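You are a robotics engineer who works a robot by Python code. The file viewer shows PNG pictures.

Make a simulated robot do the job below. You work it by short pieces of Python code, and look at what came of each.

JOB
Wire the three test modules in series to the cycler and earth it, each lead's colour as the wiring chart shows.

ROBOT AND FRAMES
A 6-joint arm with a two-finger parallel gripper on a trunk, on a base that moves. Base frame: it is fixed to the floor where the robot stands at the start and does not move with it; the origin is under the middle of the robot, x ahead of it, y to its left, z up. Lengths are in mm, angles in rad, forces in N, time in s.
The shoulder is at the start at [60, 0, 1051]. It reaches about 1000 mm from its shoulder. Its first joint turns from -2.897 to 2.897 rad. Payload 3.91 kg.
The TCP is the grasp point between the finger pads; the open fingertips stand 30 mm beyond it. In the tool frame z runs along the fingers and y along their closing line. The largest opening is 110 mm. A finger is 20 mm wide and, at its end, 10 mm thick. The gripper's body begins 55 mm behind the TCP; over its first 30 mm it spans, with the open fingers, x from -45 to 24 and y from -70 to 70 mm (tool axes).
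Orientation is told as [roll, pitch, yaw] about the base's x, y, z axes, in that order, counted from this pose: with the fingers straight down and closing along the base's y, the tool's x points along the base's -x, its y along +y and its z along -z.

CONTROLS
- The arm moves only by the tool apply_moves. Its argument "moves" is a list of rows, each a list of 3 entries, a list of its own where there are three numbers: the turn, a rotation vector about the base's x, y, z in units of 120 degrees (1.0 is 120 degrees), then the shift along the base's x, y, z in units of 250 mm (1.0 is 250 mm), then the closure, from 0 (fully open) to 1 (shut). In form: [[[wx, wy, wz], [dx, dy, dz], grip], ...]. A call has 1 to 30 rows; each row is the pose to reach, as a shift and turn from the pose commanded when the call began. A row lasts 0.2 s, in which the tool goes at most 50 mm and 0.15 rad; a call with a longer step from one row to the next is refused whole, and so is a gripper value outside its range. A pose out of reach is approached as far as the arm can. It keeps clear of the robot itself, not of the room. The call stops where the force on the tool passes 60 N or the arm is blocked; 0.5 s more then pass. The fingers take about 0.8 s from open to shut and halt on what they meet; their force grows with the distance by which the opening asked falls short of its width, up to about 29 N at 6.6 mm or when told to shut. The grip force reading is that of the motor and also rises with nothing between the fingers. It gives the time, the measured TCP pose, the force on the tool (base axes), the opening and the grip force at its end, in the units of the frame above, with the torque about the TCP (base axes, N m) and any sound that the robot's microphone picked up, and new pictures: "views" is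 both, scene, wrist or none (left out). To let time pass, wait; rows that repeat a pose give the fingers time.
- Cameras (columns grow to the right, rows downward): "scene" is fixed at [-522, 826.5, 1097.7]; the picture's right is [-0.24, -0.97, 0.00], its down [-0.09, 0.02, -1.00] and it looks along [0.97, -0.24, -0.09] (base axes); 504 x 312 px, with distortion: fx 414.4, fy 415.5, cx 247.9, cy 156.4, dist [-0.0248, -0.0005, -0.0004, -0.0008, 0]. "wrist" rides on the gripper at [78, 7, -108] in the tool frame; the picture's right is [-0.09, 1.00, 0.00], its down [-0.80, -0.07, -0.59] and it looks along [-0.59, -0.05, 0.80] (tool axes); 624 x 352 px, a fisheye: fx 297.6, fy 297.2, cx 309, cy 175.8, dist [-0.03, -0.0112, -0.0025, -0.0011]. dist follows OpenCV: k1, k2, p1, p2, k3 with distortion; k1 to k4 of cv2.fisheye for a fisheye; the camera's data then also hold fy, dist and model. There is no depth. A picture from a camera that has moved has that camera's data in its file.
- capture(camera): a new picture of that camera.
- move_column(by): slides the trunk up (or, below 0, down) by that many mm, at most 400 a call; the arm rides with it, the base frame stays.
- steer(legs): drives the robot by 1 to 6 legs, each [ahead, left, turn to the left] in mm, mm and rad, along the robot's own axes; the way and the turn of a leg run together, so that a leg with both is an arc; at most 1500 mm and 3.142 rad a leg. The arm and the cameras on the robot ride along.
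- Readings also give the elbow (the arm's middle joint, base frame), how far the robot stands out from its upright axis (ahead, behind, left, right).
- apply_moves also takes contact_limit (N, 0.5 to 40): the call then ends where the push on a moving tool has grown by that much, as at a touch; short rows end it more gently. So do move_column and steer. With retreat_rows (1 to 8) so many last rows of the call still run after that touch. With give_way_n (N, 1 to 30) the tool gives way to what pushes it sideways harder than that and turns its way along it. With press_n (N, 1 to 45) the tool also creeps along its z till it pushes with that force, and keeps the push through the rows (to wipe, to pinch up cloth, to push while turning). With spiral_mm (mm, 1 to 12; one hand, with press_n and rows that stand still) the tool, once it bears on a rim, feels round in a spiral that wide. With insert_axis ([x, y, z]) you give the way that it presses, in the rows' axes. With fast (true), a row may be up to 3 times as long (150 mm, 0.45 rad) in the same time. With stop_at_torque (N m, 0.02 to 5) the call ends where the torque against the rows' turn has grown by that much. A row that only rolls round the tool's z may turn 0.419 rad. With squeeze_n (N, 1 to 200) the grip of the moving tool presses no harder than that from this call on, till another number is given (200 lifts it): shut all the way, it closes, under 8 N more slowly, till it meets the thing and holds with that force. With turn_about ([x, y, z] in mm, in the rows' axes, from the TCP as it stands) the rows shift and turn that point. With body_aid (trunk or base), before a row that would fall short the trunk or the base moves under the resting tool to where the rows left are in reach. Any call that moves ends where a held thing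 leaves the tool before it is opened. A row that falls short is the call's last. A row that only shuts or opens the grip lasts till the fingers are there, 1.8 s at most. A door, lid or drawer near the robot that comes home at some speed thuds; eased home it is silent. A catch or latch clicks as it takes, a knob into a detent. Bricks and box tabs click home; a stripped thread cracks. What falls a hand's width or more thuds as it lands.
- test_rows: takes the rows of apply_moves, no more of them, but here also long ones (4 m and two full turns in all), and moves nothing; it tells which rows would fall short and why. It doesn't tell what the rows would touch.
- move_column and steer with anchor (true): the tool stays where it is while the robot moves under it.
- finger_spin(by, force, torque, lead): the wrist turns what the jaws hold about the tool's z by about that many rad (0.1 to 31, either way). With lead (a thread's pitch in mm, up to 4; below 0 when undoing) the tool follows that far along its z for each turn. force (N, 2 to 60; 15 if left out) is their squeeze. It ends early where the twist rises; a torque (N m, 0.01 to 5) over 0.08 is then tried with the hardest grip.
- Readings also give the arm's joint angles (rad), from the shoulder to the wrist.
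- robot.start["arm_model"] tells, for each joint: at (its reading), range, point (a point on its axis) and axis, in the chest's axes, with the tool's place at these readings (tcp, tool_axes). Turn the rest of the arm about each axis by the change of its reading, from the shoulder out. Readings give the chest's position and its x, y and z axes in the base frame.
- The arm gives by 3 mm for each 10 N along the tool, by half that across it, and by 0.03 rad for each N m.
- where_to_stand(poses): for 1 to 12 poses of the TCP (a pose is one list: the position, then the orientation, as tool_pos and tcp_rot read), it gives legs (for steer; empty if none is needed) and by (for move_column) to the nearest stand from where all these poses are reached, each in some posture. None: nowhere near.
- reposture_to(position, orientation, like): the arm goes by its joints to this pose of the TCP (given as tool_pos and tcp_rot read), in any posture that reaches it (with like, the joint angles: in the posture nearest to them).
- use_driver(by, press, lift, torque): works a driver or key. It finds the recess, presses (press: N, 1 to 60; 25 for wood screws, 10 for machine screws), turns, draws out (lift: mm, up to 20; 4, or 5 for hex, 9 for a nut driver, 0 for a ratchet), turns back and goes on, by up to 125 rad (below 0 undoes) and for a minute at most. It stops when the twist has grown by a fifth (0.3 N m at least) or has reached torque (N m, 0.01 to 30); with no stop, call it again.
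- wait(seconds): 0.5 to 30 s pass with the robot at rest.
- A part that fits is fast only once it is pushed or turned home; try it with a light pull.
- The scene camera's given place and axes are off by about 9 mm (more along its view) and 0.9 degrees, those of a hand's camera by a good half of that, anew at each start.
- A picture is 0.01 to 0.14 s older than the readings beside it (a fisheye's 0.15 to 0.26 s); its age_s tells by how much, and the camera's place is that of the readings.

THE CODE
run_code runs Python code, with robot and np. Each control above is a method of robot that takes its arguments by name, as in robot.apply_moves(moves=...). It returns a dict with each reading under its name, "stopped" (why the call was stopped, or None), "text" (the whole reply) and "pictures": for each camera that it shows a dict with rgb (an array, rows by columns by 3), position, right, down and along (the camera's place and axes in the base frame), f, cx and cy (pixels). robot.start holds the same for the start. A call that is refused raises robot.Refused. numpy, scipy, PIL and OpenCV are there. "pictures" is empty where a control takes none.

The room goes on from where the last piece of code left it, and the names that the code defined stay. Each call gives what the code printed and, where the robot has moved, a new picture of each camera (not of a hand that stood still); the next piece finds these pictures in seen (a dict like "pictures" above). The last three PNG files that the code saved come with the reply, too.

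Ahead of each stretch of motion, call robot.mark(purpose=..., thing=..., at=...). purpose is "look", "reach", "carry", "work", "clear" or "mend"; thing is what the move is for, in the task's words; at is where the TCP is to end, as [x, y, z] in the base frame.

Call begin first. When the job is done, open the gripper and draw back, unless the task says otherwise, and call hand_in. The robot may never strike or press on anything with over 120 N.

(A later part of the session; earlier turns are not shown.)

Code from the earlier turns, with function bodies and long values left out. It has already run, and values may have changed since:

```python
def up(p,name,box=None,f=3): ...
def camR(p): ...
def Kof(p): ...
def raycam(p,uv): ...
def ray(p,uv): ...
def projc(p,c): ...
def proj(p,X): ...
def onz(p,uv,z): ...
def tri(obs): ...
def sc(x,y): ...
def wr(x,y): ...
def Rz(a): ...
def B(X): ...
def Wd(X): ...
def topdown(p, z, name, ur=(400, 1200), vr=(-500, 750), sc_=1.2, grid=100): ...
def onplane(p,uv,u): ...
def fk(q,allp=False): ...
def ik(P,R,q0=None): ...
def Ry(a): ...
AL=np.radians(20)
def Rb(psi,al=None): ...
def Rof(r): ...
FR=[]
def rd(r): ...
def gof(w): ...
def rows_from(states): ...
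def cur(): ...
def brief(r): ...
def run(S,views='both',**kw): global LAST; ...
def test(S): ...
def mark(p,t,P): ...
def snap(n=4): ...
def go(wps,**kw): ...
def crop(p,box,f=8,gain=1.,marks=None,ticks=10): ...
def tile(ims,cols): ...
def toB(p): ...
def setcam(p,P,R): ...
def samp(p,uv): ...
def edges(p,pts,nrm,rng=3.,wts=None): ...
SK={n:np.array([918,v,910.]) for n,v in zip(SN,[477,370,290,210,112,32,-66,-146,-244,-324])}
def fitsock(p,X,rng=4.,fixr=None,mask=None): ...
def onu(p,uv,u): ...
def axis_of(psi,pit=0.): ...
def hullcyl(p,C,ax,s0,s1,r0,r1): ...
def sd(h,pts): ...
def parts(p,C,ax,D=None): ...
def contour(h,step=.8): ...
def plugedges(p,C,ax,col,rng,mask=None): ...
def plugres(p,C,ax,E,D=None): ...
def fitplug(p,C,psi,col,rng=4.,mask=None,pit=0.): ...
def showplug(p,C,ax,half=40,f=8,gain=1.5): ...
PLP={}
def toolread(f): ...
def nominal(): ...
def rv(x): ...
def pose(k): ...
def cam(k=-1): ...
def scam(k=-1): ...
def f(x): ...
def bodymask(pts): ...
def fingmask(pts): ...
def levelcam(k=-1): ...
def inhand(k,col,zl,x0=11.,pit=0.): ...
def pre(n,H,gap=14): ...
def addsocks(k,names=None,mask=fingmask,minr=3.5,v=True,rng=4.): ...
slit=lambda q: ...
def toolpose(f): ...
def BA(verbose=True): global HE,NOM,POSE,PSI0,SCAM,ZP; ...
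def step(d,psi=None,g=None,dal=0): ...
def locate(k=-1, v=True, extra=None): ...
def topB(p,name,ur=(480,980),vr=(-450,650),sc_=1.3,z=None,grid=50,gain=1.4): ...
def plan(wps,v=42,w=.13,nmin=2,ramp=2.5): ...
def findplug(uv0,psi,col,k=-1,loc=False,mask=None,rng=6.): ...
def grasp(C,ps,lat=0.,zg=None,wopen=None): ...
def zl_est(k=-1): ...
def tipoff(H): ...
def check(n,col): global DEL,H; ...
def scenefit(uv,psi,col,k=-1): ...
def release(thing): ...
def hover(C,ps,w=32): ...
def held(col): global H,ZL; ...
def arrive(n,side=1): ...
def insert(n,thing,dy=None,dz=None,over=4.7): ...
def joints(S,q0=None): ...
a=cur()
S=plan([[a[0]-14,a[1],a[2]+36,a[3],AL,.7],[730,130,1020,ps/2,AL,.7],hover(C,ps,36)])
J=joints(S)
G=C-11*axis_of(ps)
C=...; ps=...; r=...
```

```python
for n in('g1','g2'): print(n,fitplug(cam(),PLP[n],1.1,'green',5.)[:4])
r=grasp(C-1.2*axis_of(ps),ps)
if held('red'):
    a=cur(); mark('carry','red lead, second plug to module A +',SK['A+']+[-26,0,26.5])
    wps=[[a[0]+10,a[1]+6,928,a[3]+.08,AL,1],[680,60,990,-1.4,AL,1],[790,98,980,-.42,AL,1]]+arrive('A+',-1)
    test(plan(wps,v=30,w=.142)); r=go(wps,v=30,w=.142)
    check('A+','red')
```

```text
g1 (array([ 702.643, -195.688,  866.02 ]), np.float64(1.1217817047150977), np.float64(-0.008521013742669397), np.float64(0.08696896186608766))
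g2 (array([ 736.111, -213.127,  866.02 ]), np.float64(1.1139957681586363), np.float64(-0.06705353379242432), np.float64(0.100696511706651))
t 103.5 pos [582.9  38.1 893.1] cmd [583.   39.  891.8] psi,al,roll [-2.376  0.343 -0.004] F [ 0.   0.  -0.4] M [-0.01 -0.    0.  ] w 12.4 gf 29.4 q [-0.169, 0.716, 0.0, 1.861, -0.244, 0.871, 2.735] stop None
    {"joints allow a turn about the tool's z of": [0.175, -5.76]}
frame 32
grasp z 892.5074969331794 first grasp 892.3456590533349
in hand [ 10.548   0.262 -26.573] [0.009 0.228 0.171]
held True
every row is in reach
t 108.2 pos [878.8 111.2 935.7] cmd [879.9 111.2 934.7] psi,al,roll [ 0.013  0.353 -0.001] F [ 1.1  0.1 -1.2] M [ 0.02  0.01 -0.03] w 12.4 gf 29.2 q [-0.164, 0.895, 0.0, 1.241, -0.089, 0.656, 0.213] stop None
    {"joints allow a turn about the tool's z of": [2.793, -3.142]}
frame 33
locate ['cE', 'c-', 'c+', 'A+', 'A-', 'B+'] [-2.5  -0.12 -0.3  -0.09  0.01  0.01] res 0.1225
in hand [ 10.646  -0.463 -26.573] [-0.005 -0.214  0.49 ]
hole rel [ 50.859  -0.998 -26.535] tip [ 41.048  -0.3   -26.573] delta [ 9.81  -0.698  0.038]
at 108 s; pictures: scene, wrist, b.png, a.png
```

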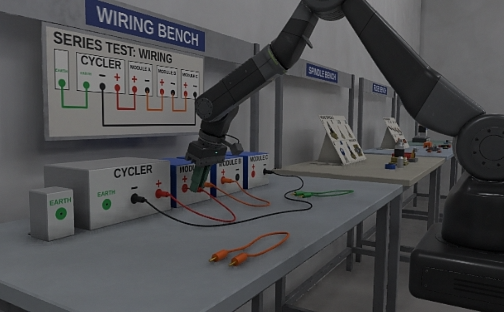

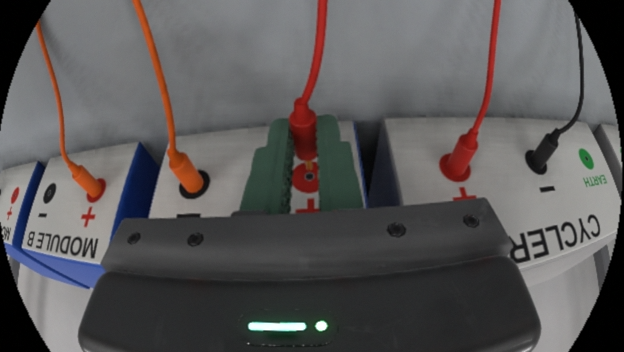

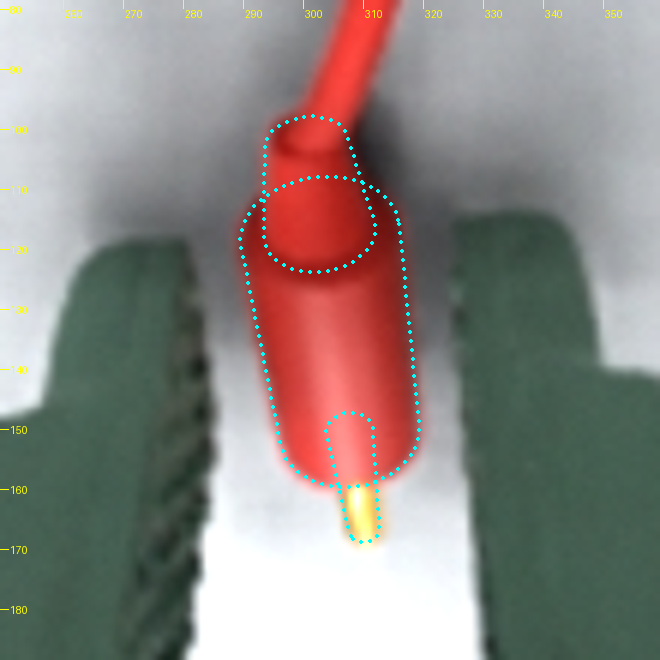

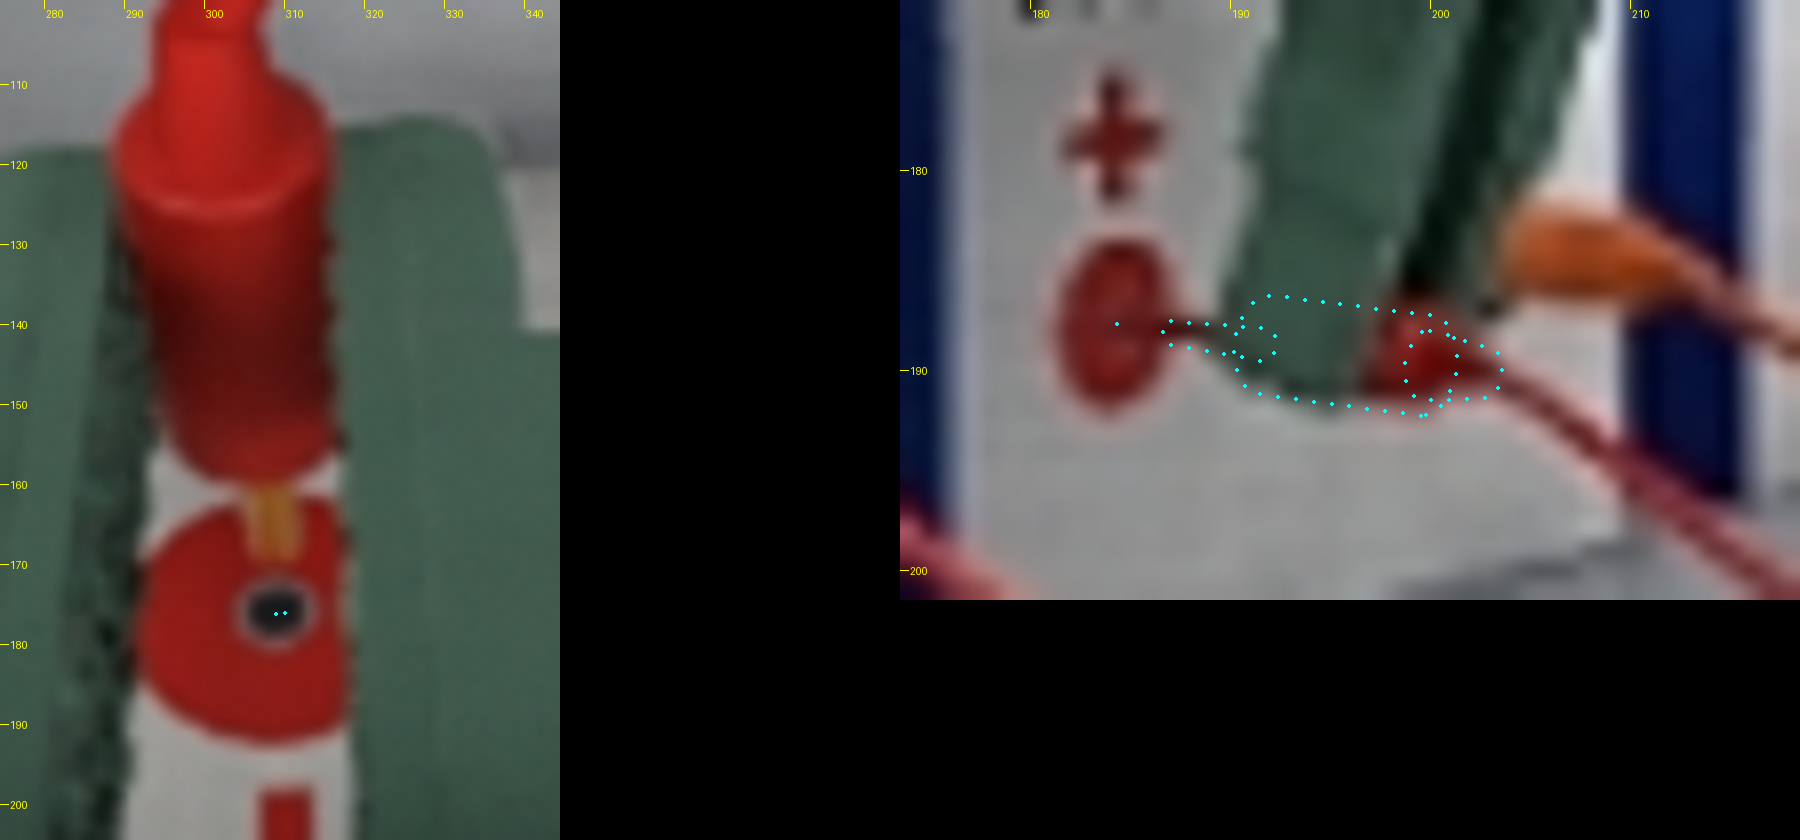

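```python
DEL[0]=8.5
ok=insert('A+','red plug into module A +',dy=-.6,dz=0)
if ok and B(LAST['ft_force'])[0]>2:
    C,ps=scenefit((220,255),1.6,'orange'); print(PLP['o1b'])
    w1=release('red plug in module A +')
    mark('reach','second orange lead, first plug',[*(C-11*axis_of(ps))[:2],892])
    wps=[w1,[740,260,1010,ps/2,AL,gof(30)],hover(C,ps,28)]; test(plan(wps))
    r=go(wps,v=42,w=.142)
    C,ps=findplug(C[:2],ps,'orange')
```

```text
t 110.1 pos [904.5 110.4 935.7] cmd [909.3 110.8 934.7] psi,al,roll [ 0.011  0.334 -0.002] F [-15.4   0.6   1.2] M [ 0.03  0.26 -0.01] w 12.4 gf 28.4 q [-0.155, 0.949, 0.0, 1.124, -0.073, 0.737, 0.192] stop None
    {"joints allow a turn about the tool's z of": [2.793, -3.142], 'heard': 'snap'}
t 110.7 pos [904.1 110.3 935.3] cmd [901.  110.8 934.7] psi,al,roll [ 0.01   0.35  -0.002] F [3.5 0.9 0.7] M [ 0.06 -0.05  0.04] w 12.4 gf 28.7 q [-0.157, 0.939, 0.0, 1.147, -0.079, 0.709, 0.197] stop None
    {"joints allow a turn about the tool's z of": [2.793, -3.142]}
frame 34
locate ['c-', 'c+', 'A-', 'B+'] [ 0.45 -0.3   0.25 -0.08 -0.01 -0.03] res 0.055
hole rel [ 24.311  -0.207 -26.463] body front 24.04824147929161 pull 3.5233497237465974
scene plug [597.    404.877 866.02 ] [1.63 0.01 0.01]
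[597.148 404.919 866.02 ]
t 111.6 pos [903.4 110.1 934.5] cmd [903.  110.8 934.7] psi,al,roll [ 0.01   0.35  -0.002] F [ 0.3 -0.4  0.4] M [0.01 0.01 0.01] w 32.2 gf 0.0 q [-0.157, 0.939, 0.0, 1.147, -0.079, 0.709, 0.195] stop None
    {"joints allow a turn about the tool's z of": [2.793, -3.142]}
every row is in reach
t 115.7 pos [597.5 387.2 951.7] cmd [598.2 384.9 950. ] psi,al,roll [1.628 0.351 0.   ] F [ 0.1 -0.5  0.6] M [0. 0. 0.] w 29.4 gf 0.0 q [-0.686, 0.625, 0.0, 1.621, 0.429, 0.728, -1.241] stop None
    {"joints allow a turn about the tool's z of": [4.189, -1.745]}
frame 35
plug [595.965 408.54  866.02 ] [1.617 0.2   0.101]
at 116 s; pictures: scene, wrist, a.png
```

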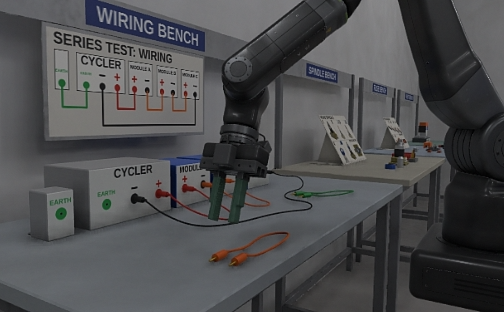

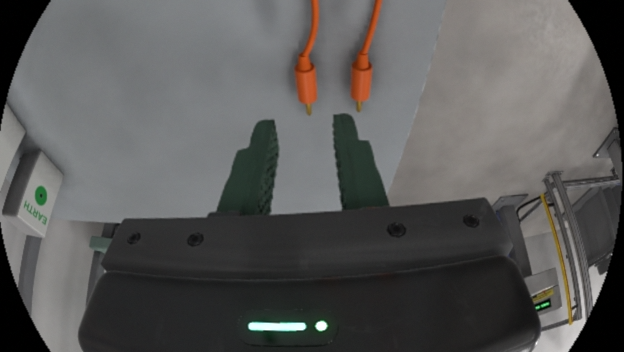

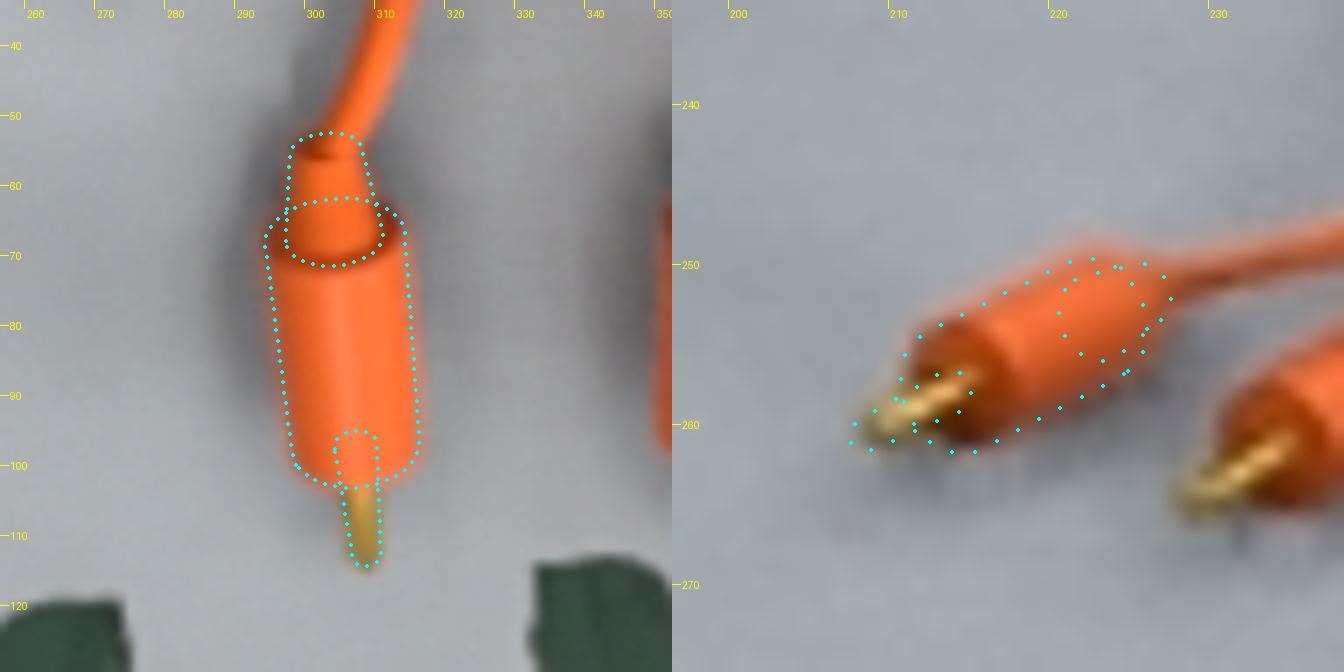

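```python
r=grasp(np.array([596.6,405.8,ZP]),1.62)
if held('orange'):
    a=cur(); mark('carry','second orange lead, first plug to module B -',SK['B-']+[-26,0,26.5])
    wps=[[a[0]+2,a[1]-8,930,a[3]-.05,AL,1],[612,250,1035,1.25,AL,1],[612,50,1125,.85,AL,1],[635,-100,1145,.5,AL,1]]
    test(plan(wps,v=34)); r=go(wps,v=34)
    topB(scam(),'c.png'); crop(FR[-1]['s'],(150,100,370,280),6,1.7,ticks=0).save('a.png')
```

```text
t 117.9 pos [596.1 395.6 892.9] cmd [597.1 394.8 891.8] psi,al,roll [ 1.618  0.349 -0.   ] F [-0.   0.1 -0.1] M [ 0.01 -0.02  0.01] w 12.4 gf 29.5 q [-0.7, 0.747, 0.0, 1.623, 0.492, 0.611, -1.302] stop None
    {"joints allow a turn about the tool's z of": [4.189, -1.571]}
frame 36
grasp z 892.8623799888728 first grasp 892.3456590533349
in hand [ 12.707  -0.266 -26.822] [-0.007 -0.141  0.26 ]
held True
every row is in reach
t 123.2 pos [ 634.3 -100.6 1146.5] cmd [ 635. -100. 1145.] psi,al,roll [ 0.502  0.353 -0.002] F [-0.6 -0.5  0.8] M [ 0.   -0.01  0.04] w 12.4 gf 28.9 q [0.391, 0.272, 0.0, 1.499, 0.298, 1.161, -0.984] stop None
    {"joints allow a turn about the tool's z of": [3.84, -1.92]}
frame 37
at 123 s; pictures: scene, wrist, b.png, c.png, a.png
```

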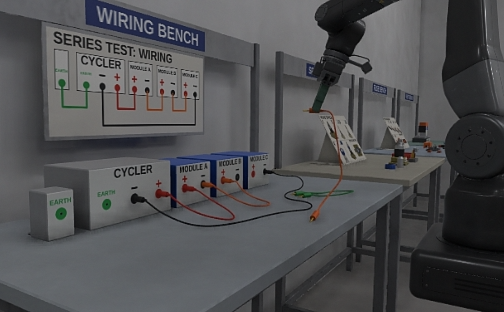

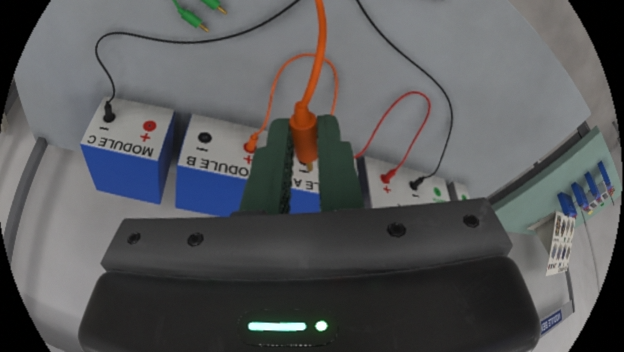

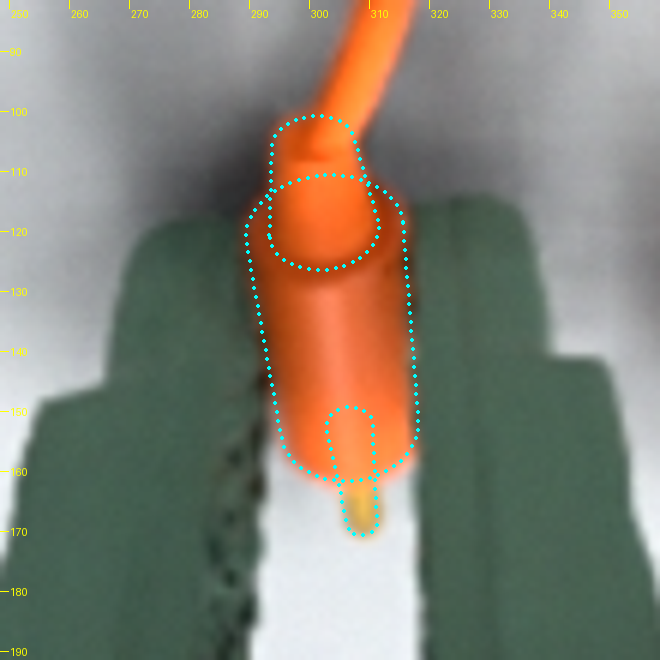

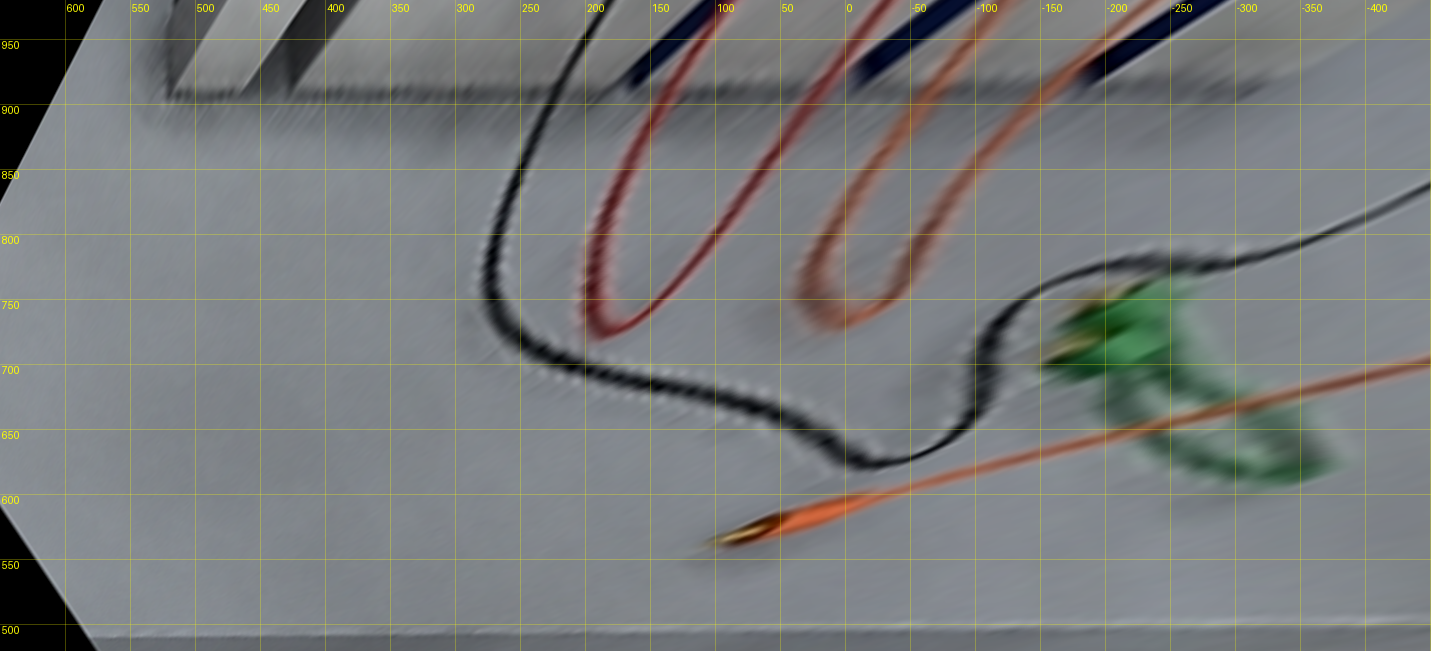

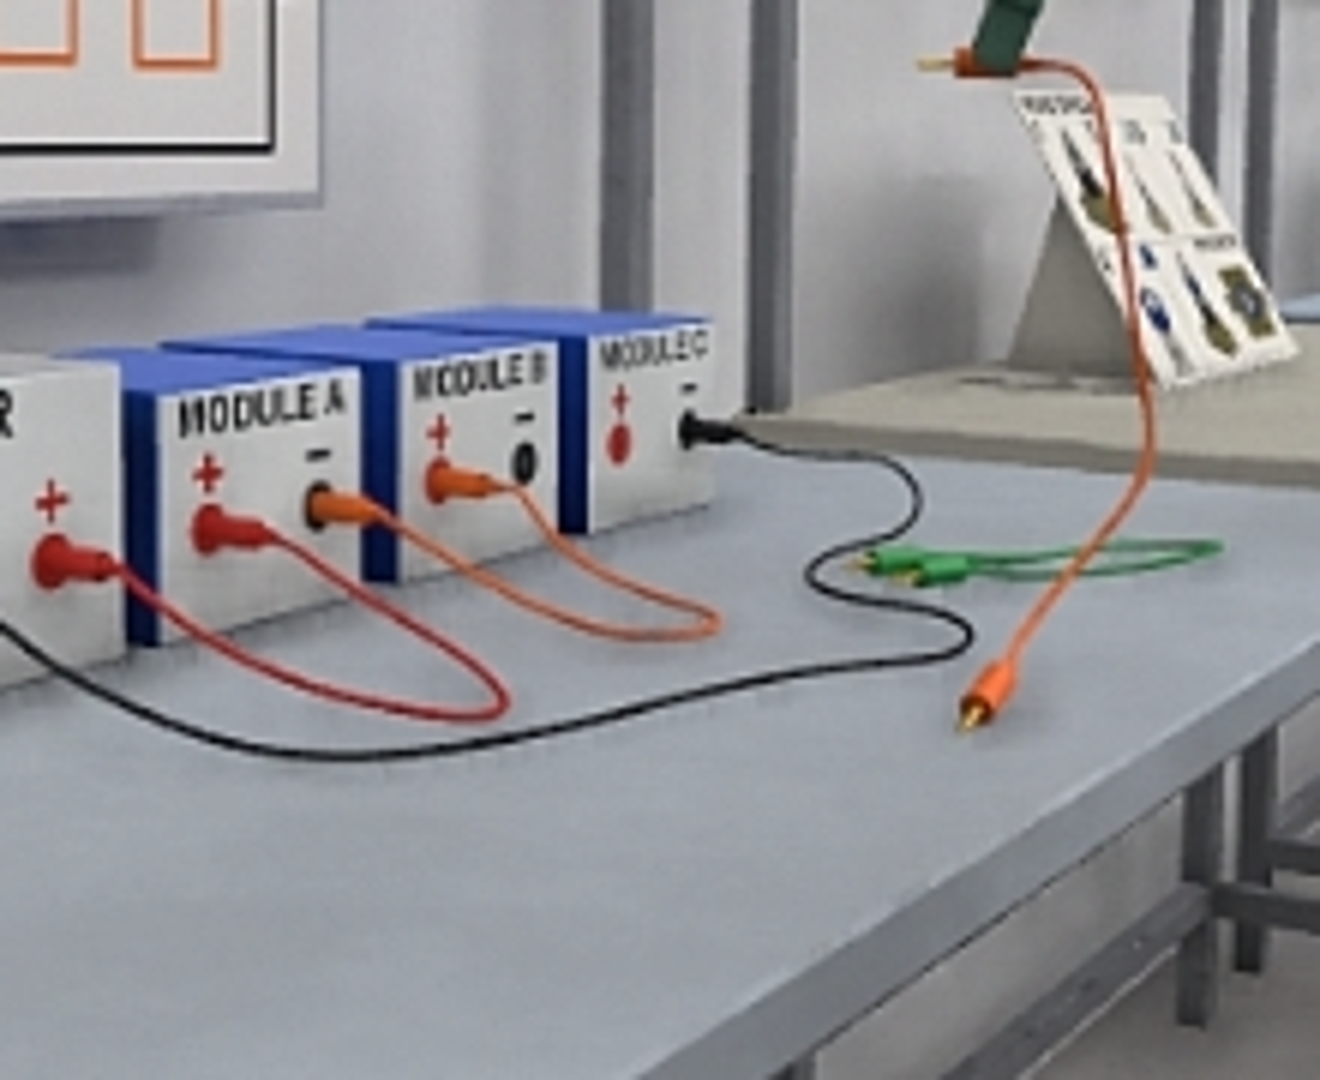

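```python
wps=[[740,-125,1030,.2,AL,1]]+arrive('B-',1)
r=go(wps,v=32)
check('B-','orange'); topB(scam(),'c.png')
```

```text
t 126.4 pos [ 880.1 -149.5  935.6] cmd [ 880.2 -148.9  934.9] psi,al,roll [ 0.012  0.348 -0.   ] F [ 0.1  0.4 -0.3] M [-0.    0.03  0.02] w 12.4 gf 29.4 q [0.269, 0.972, 0.0, 1.037, 0.136, 0.803, -0.361] stop None
    {"joints allow a turn about the tool's z of": [3.316, -2.618]}
frame 38
locate ['A+', 'A-', 'B+', 'B-', 'C+', 'C-'] [-1.3  -0.1   0.11  0.    0.01  0.04] res 0.1075
in hand [ 12.718  -0.406 -26.822] [ 0.003 -0.123  0.318]
hole rel [ 51.358  -0.698 -26.599] tip [ 43.207  -0.3   -26.822] delta [ 8.15  -0.398  0.223]
at 126 s; pictures: scene, wrist, a.png, c.png
```

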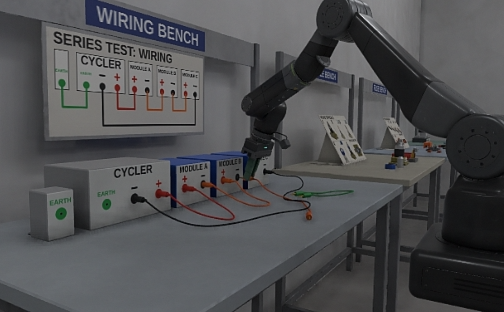

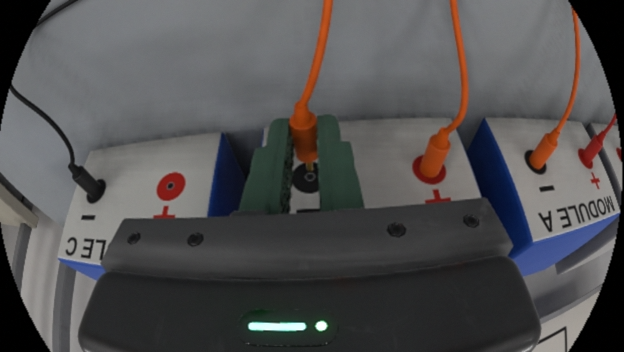

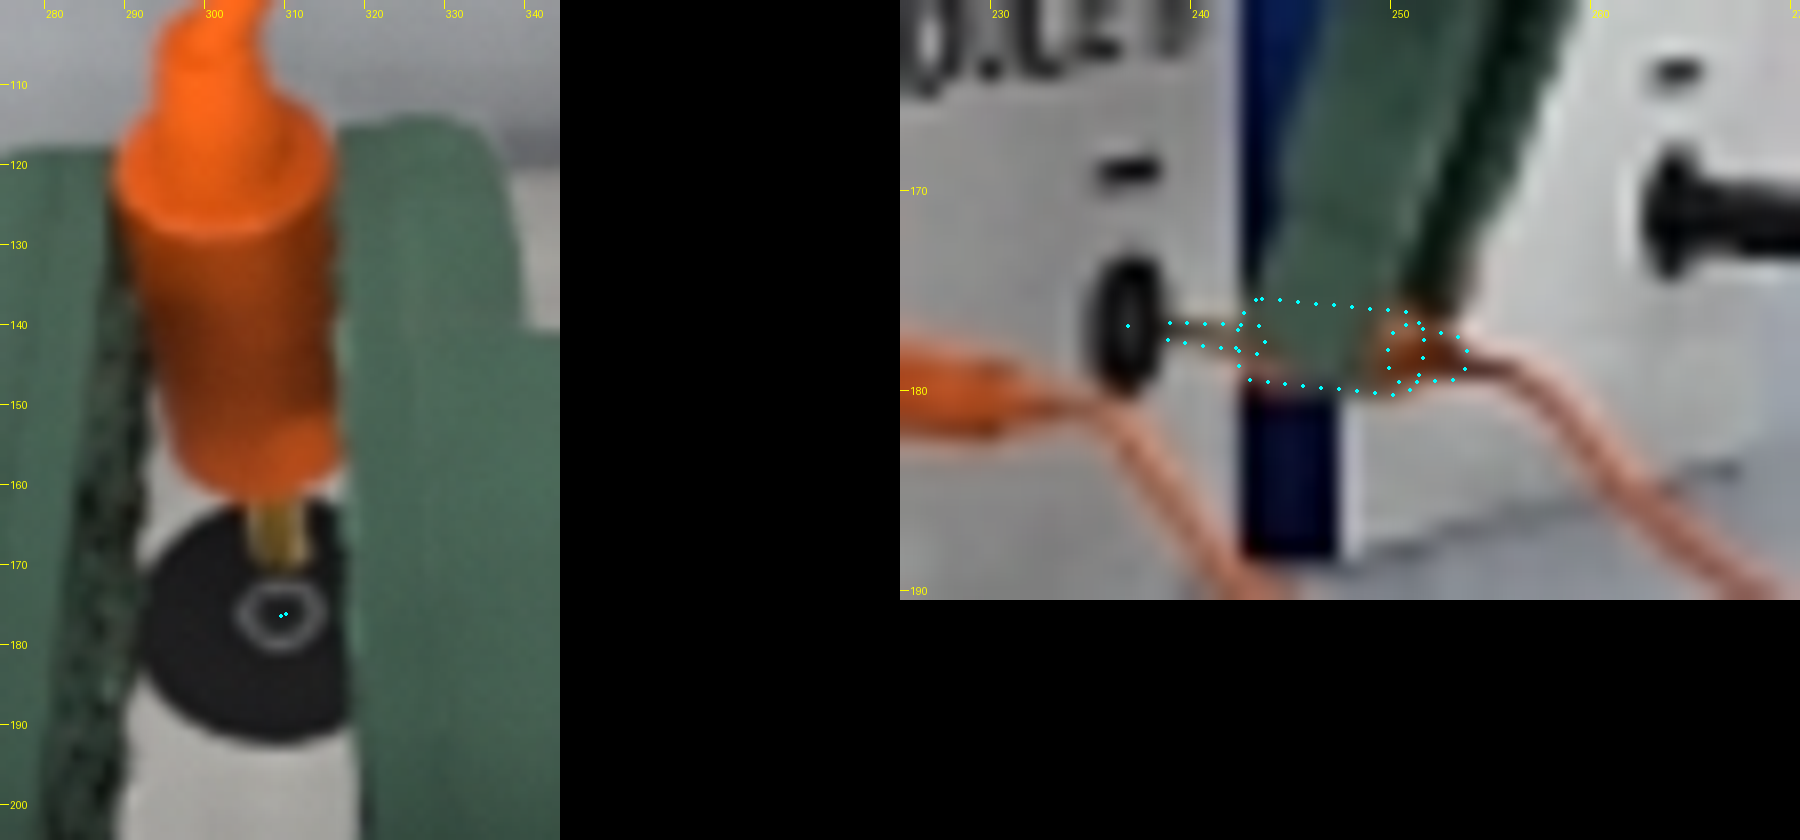

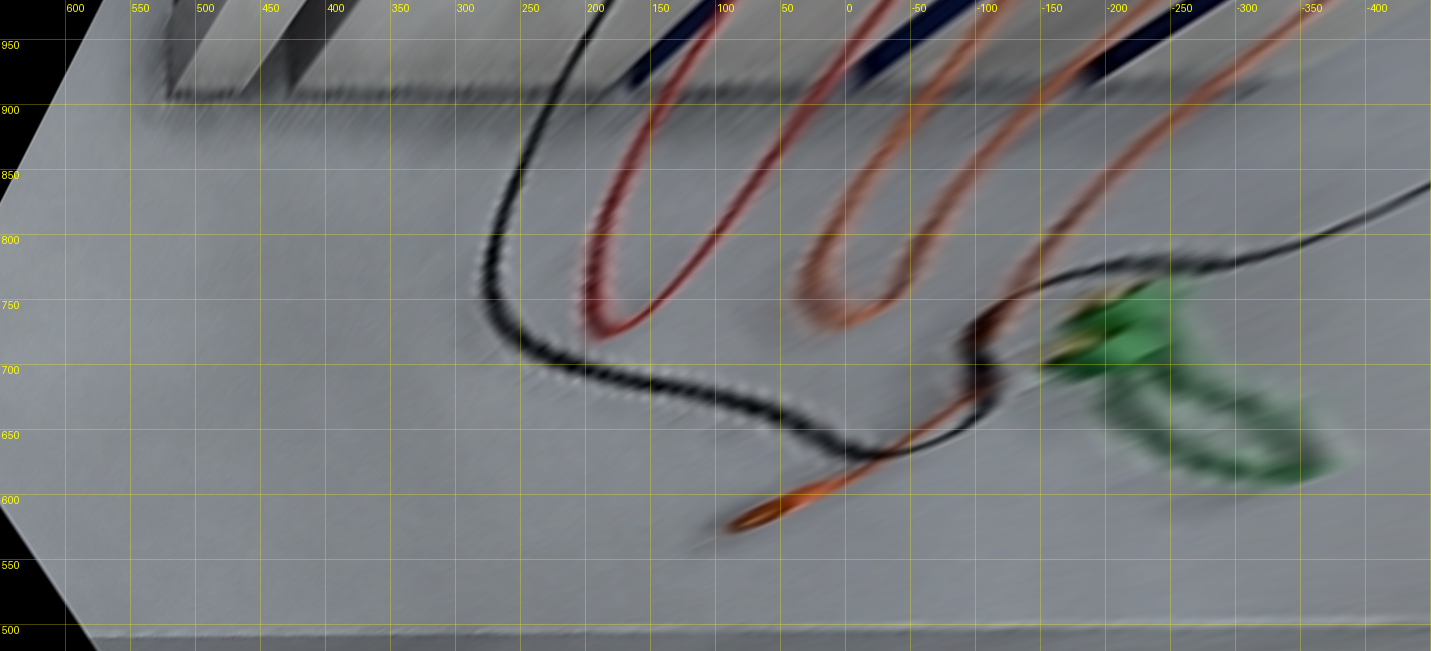

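```python
ok=insert('B-','orange plug into module B -')
topB(scam(),'c.png'); crop(FR[-1]['s'],(250,170,350,235),14,1.7).save('a.png')
```

```text
t 128.4 pos [ 904.6 -148.   935.3] cmd [ 909.4 -149.   935.1] psi,al,roll [0.005 0.337 0.005] F [-15.7   1.6   0.4] M [0.02 0.3  0.04] w 12.4 gf 29.3 q [0.257, 1.026, 0.0, 0.925, 0.119, 0.869, -0.325] stop None
    {"joints allow a turn about the tool's z of": [3.316, -2.618], 'heard': 'snap'}
t 129.1 pos [ 903.5 -148.1  934.5] cmd [ 901.  -149.1  935.1] psi,al,roll [0.004 0.358 0.   ] F [ 6.1 -1.2  0. ] M [-0.05 -0.13 -0.02] w 12.4 gf 29.0 q [0.257, 1.011, 0.0, 0.956, 0.122, 0.831, -0.328] stop None
    {"joints allow a turn about the tool's z of": [3.316, -2.618]}
frame 39
locate ['A+', 'A-', 'B+', 'C+', 'C-'] [ 0.88 -0.63  0.1   0.13 -0.01  0.02] res 0.0875
hole rel [ 26.657  -0.11  -27.095] body front 26.207193061488404 pull 6.09828625569623
at 129 s; pictures: scene, wrist, c.png, a.png
```

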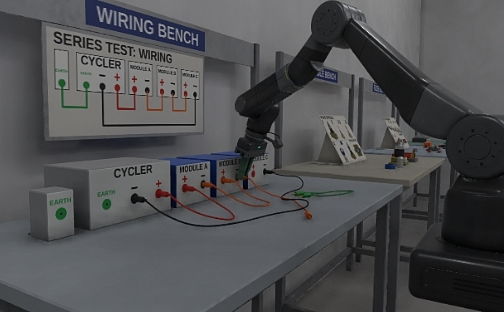

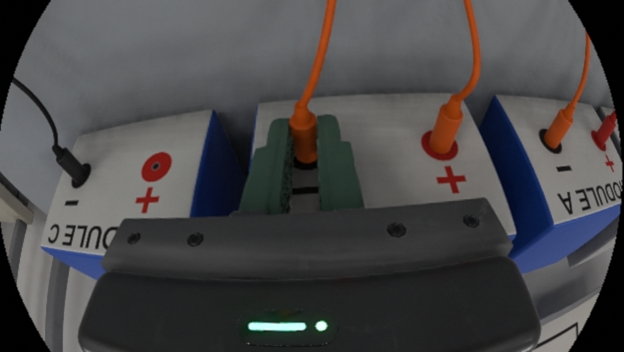

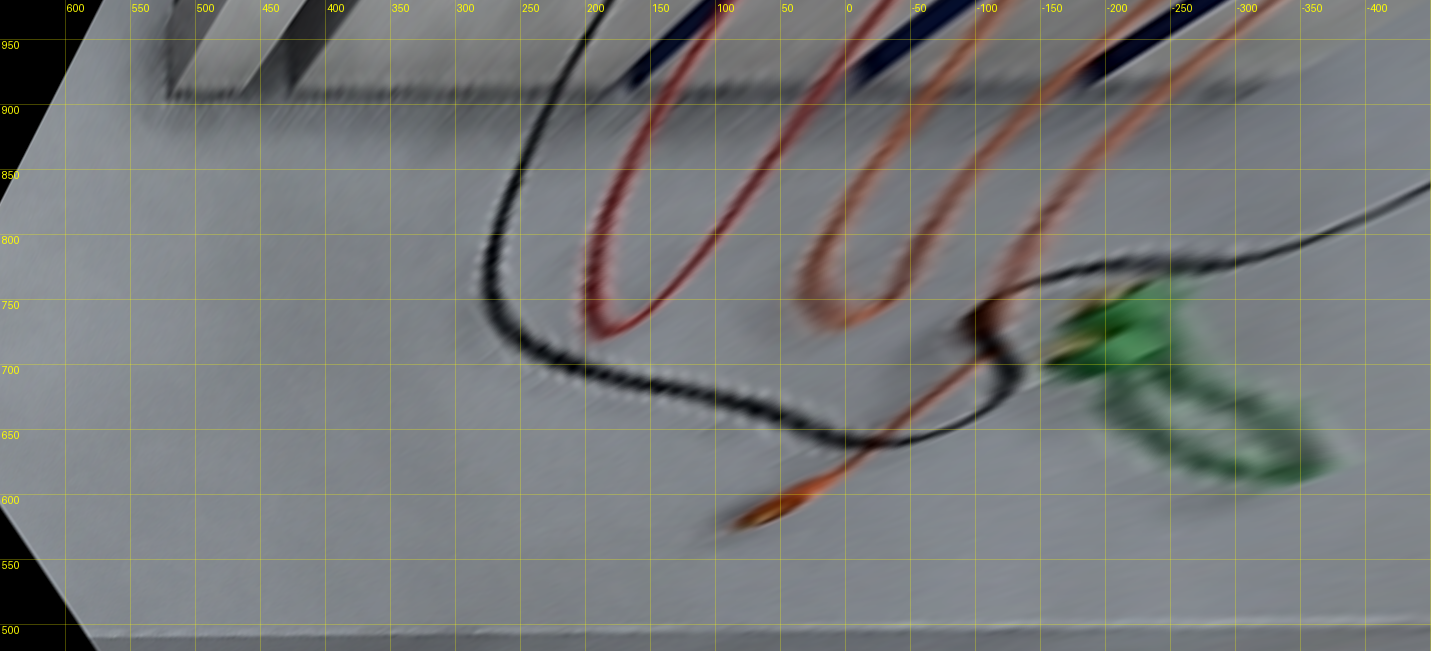

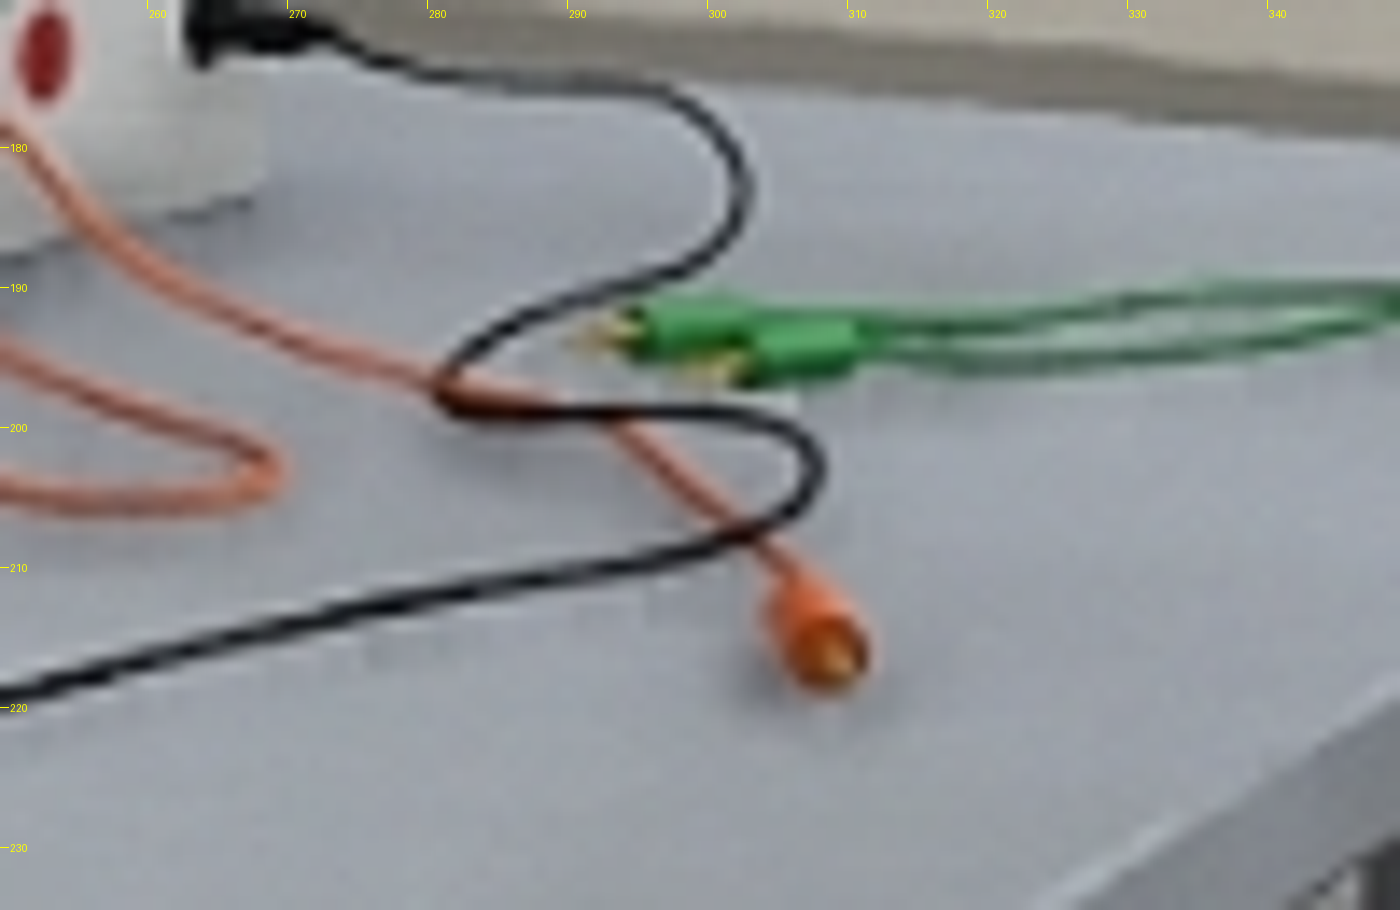

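```python
C,ps=scenefit((307.5,214.7),1.95,'orange')
w1=release('orange plug in module B -')
mark('reach','second orange lead, second plug',[*(C-11*axis_of(ps))[:2],892])
wps=[w1,[740,-50,1010,ps/2,AL,gof(32)],hover(C,ps,32)]; test(plan(wps))
r=go(wps,v=42,w=.142)
C,ps=findplug(C[:2],ps,'orange',rng=9)
topB(cam(),'c.png',(480,800),(-200,200),3,grid=20)
```

```text
scene plug [594.435  44.526 866.02 ] [2.1  0.03 0.01]
t 129.8 pos [ 903.  -148.6  936.4] cmd [ 903.  -149.   935.1] psi,al,roll [ 0.003  0.35  -0.004] F [0.1 1.1 0.4] M [-0.01  0.01  0.02] w 31.4 gf 0.1 q [0.255, 1.014, 0.0, 0.949, 0.113, 0.84, -0.321] stop None
    {"joints allow a turn about the tool's z of": [3.316, -2.618]}
every row is in reach
t 134.1 pos [604.7  28.2 950.4] cmd [604.6  27.3 950. ] psi,al,roll [ 2.104  0.349 -0.004] F [ 0.2 -0.1 -0.9] M [ 0.02 -0.01  0.01] w 31.4 gf 0.0 q [0.119, 0.607, 0.0, 1.681, 0.314, 1.089, -2.402] stop None
    {"joints allow a turn about the tool's z of": [5.411, -0.524]}
frame 40
plug [593.283  48.987 866.02 ] [2.162 0.182 0.119]
at 134 s; pictures: scene, wrist, a.png, c.png
```

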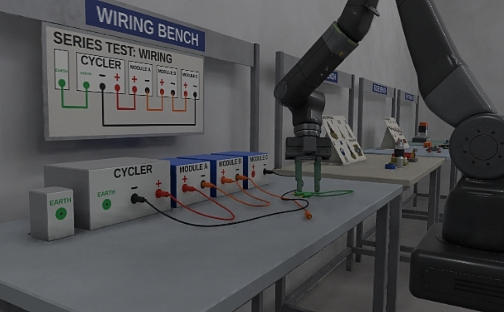

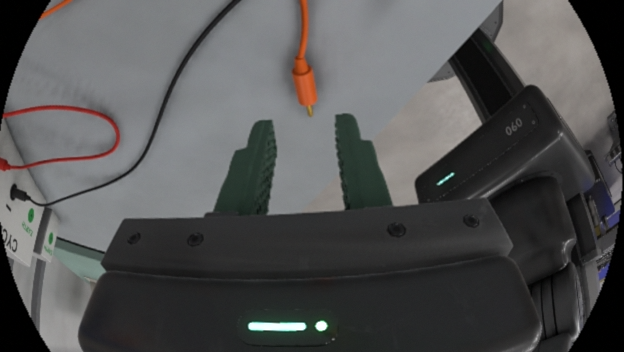

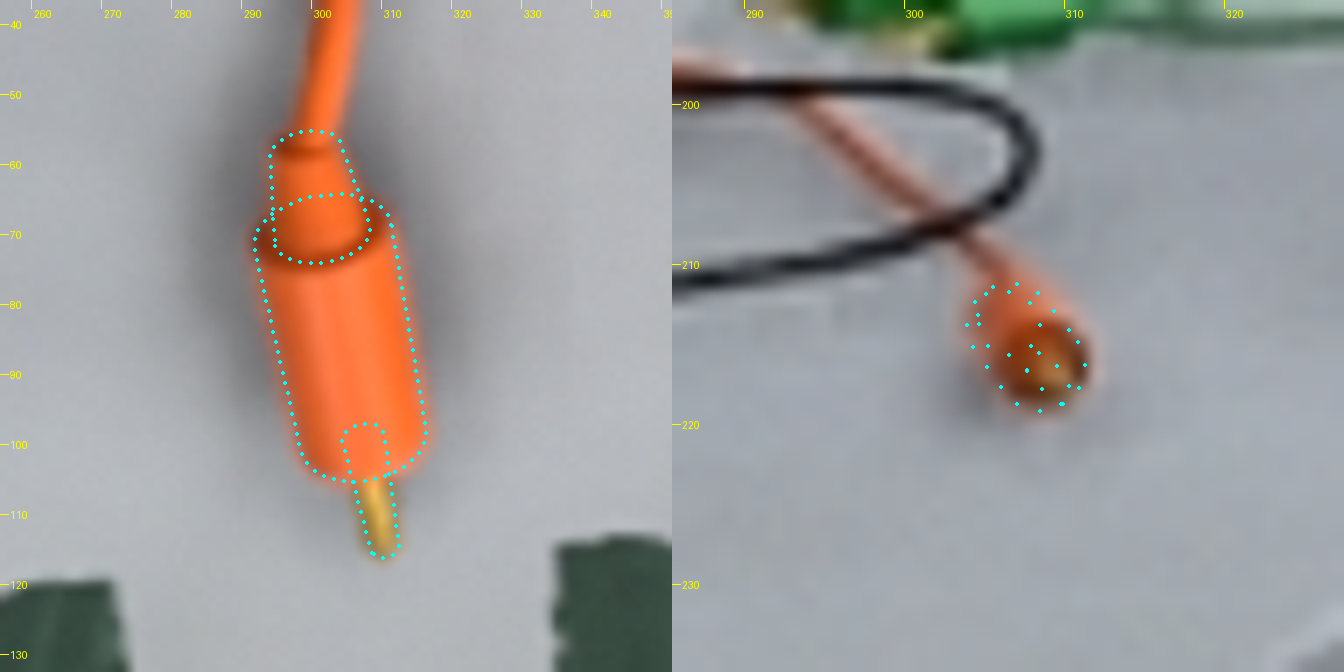

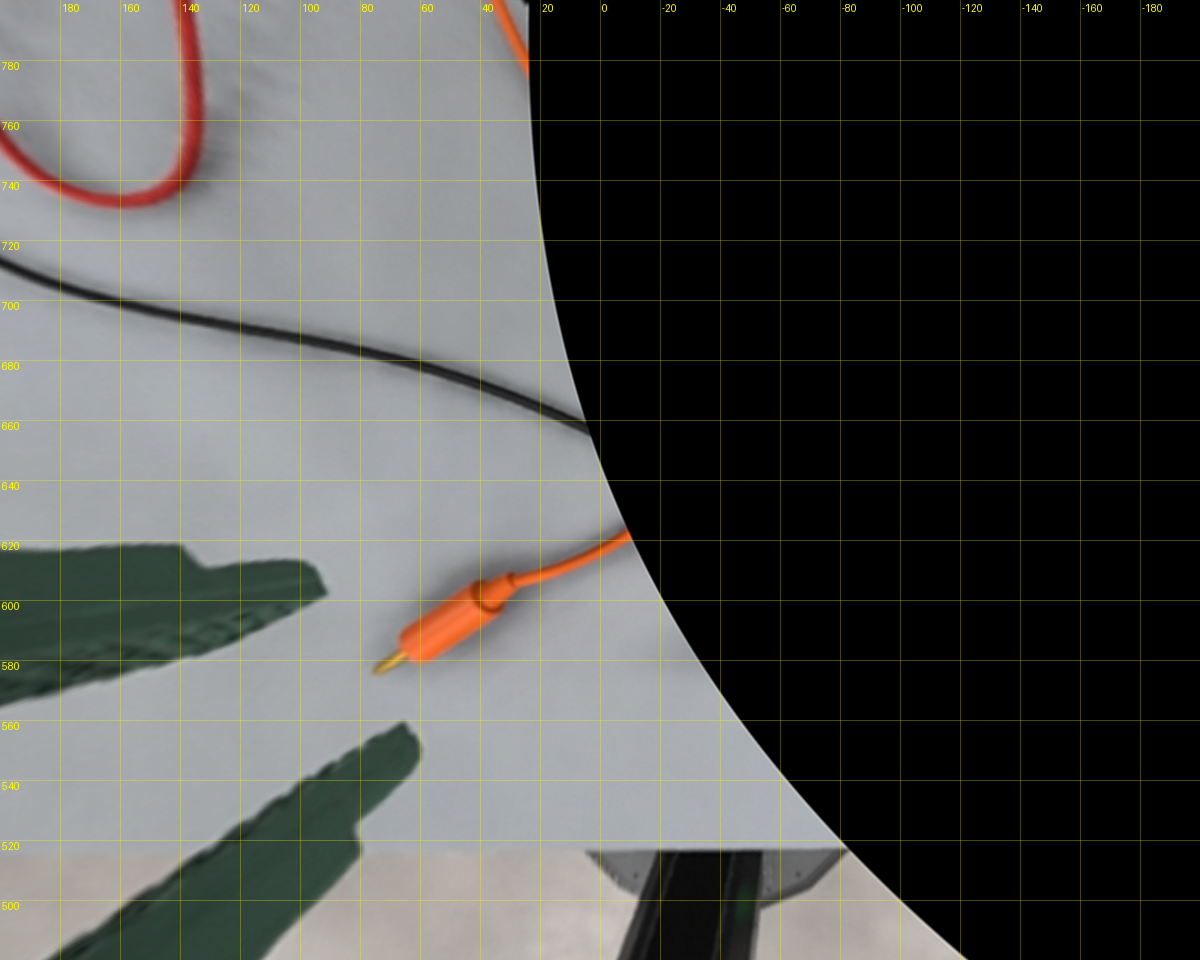

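```python
r=grasp(C-1.5*axis_of(ps),ps)
if held('orange'):
    a=cur(); mark('carry','second orange lead, second plug to module C +',SK['C+']+[-26,0,26.5])
    wps=[[a[0]+8,a[1]-8,928,a[3]-.08,AL,1],[680,-40,1005,1.35,AL,1],[795,-175,1005,.45,AL,1]]+arrive('C+',1)
    test(plan(wps,v=30,w=.142)); r=go(wps,v=30,w=.142)
    check('C+','orange'); crop(FR[-1]['s'],(230,150,360,235),11,1.7).save('c.png')
```

```text
t 136.8 pos [599.8  39.6 893.4] cmd [600.3  38.6 891.8] psi,al,roll [2.158 0.35  0.001] F [1.  0.7 1.8] M [ 0.07 -0.01 -0.02] w 12.5 gf 28.8 q [0.086, 0.721, 0.0, 1.717, 0.332, 0.951, -2.471] stop None
    {"joints allow a turn about the tool's z of": [5.411, -0.524]}
frame 41
grasp z 892.9686860681744 first grasp 892.3456590533349
in hand [ 11.923  -0.268 -26.896] [-0.004 -0.401  0.398]
held True
every row is in reach
t 141.9 pos [ 881.  -248.7  937. ] cmd [ 881.9 -248.9  935. ] psi,al,roll [0.012 0.353 0.002] F [0.4 0.1 0. ] M [ 0.   -0.03 -0.02] w 12.5 gf 28.8 q [0.412, 1.059, 0.0, 0.841, 0.178, 0.923, -0.51] stop None
    {"joints allow a turn about the tool's z of": [3.491, -2.443]}
frame 42
locate ['A-', 'B+', 'B-', 'C+', 'C-'] [-0.21 -1.11 -0.47 -0.14  0.01 -0.05] res 0.1475
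in hand [ 11.717  -0.495 -26.896] [-0.005 -0.442  0.361]
hole rel [ 49.881   0.107 -27.223] tip [ 42.423  -0.3   -26.896] delta [ 7.459  0.407 -0.327]
at 142 s; pictures: scene, wrist, b.png, a.png, c.png
```

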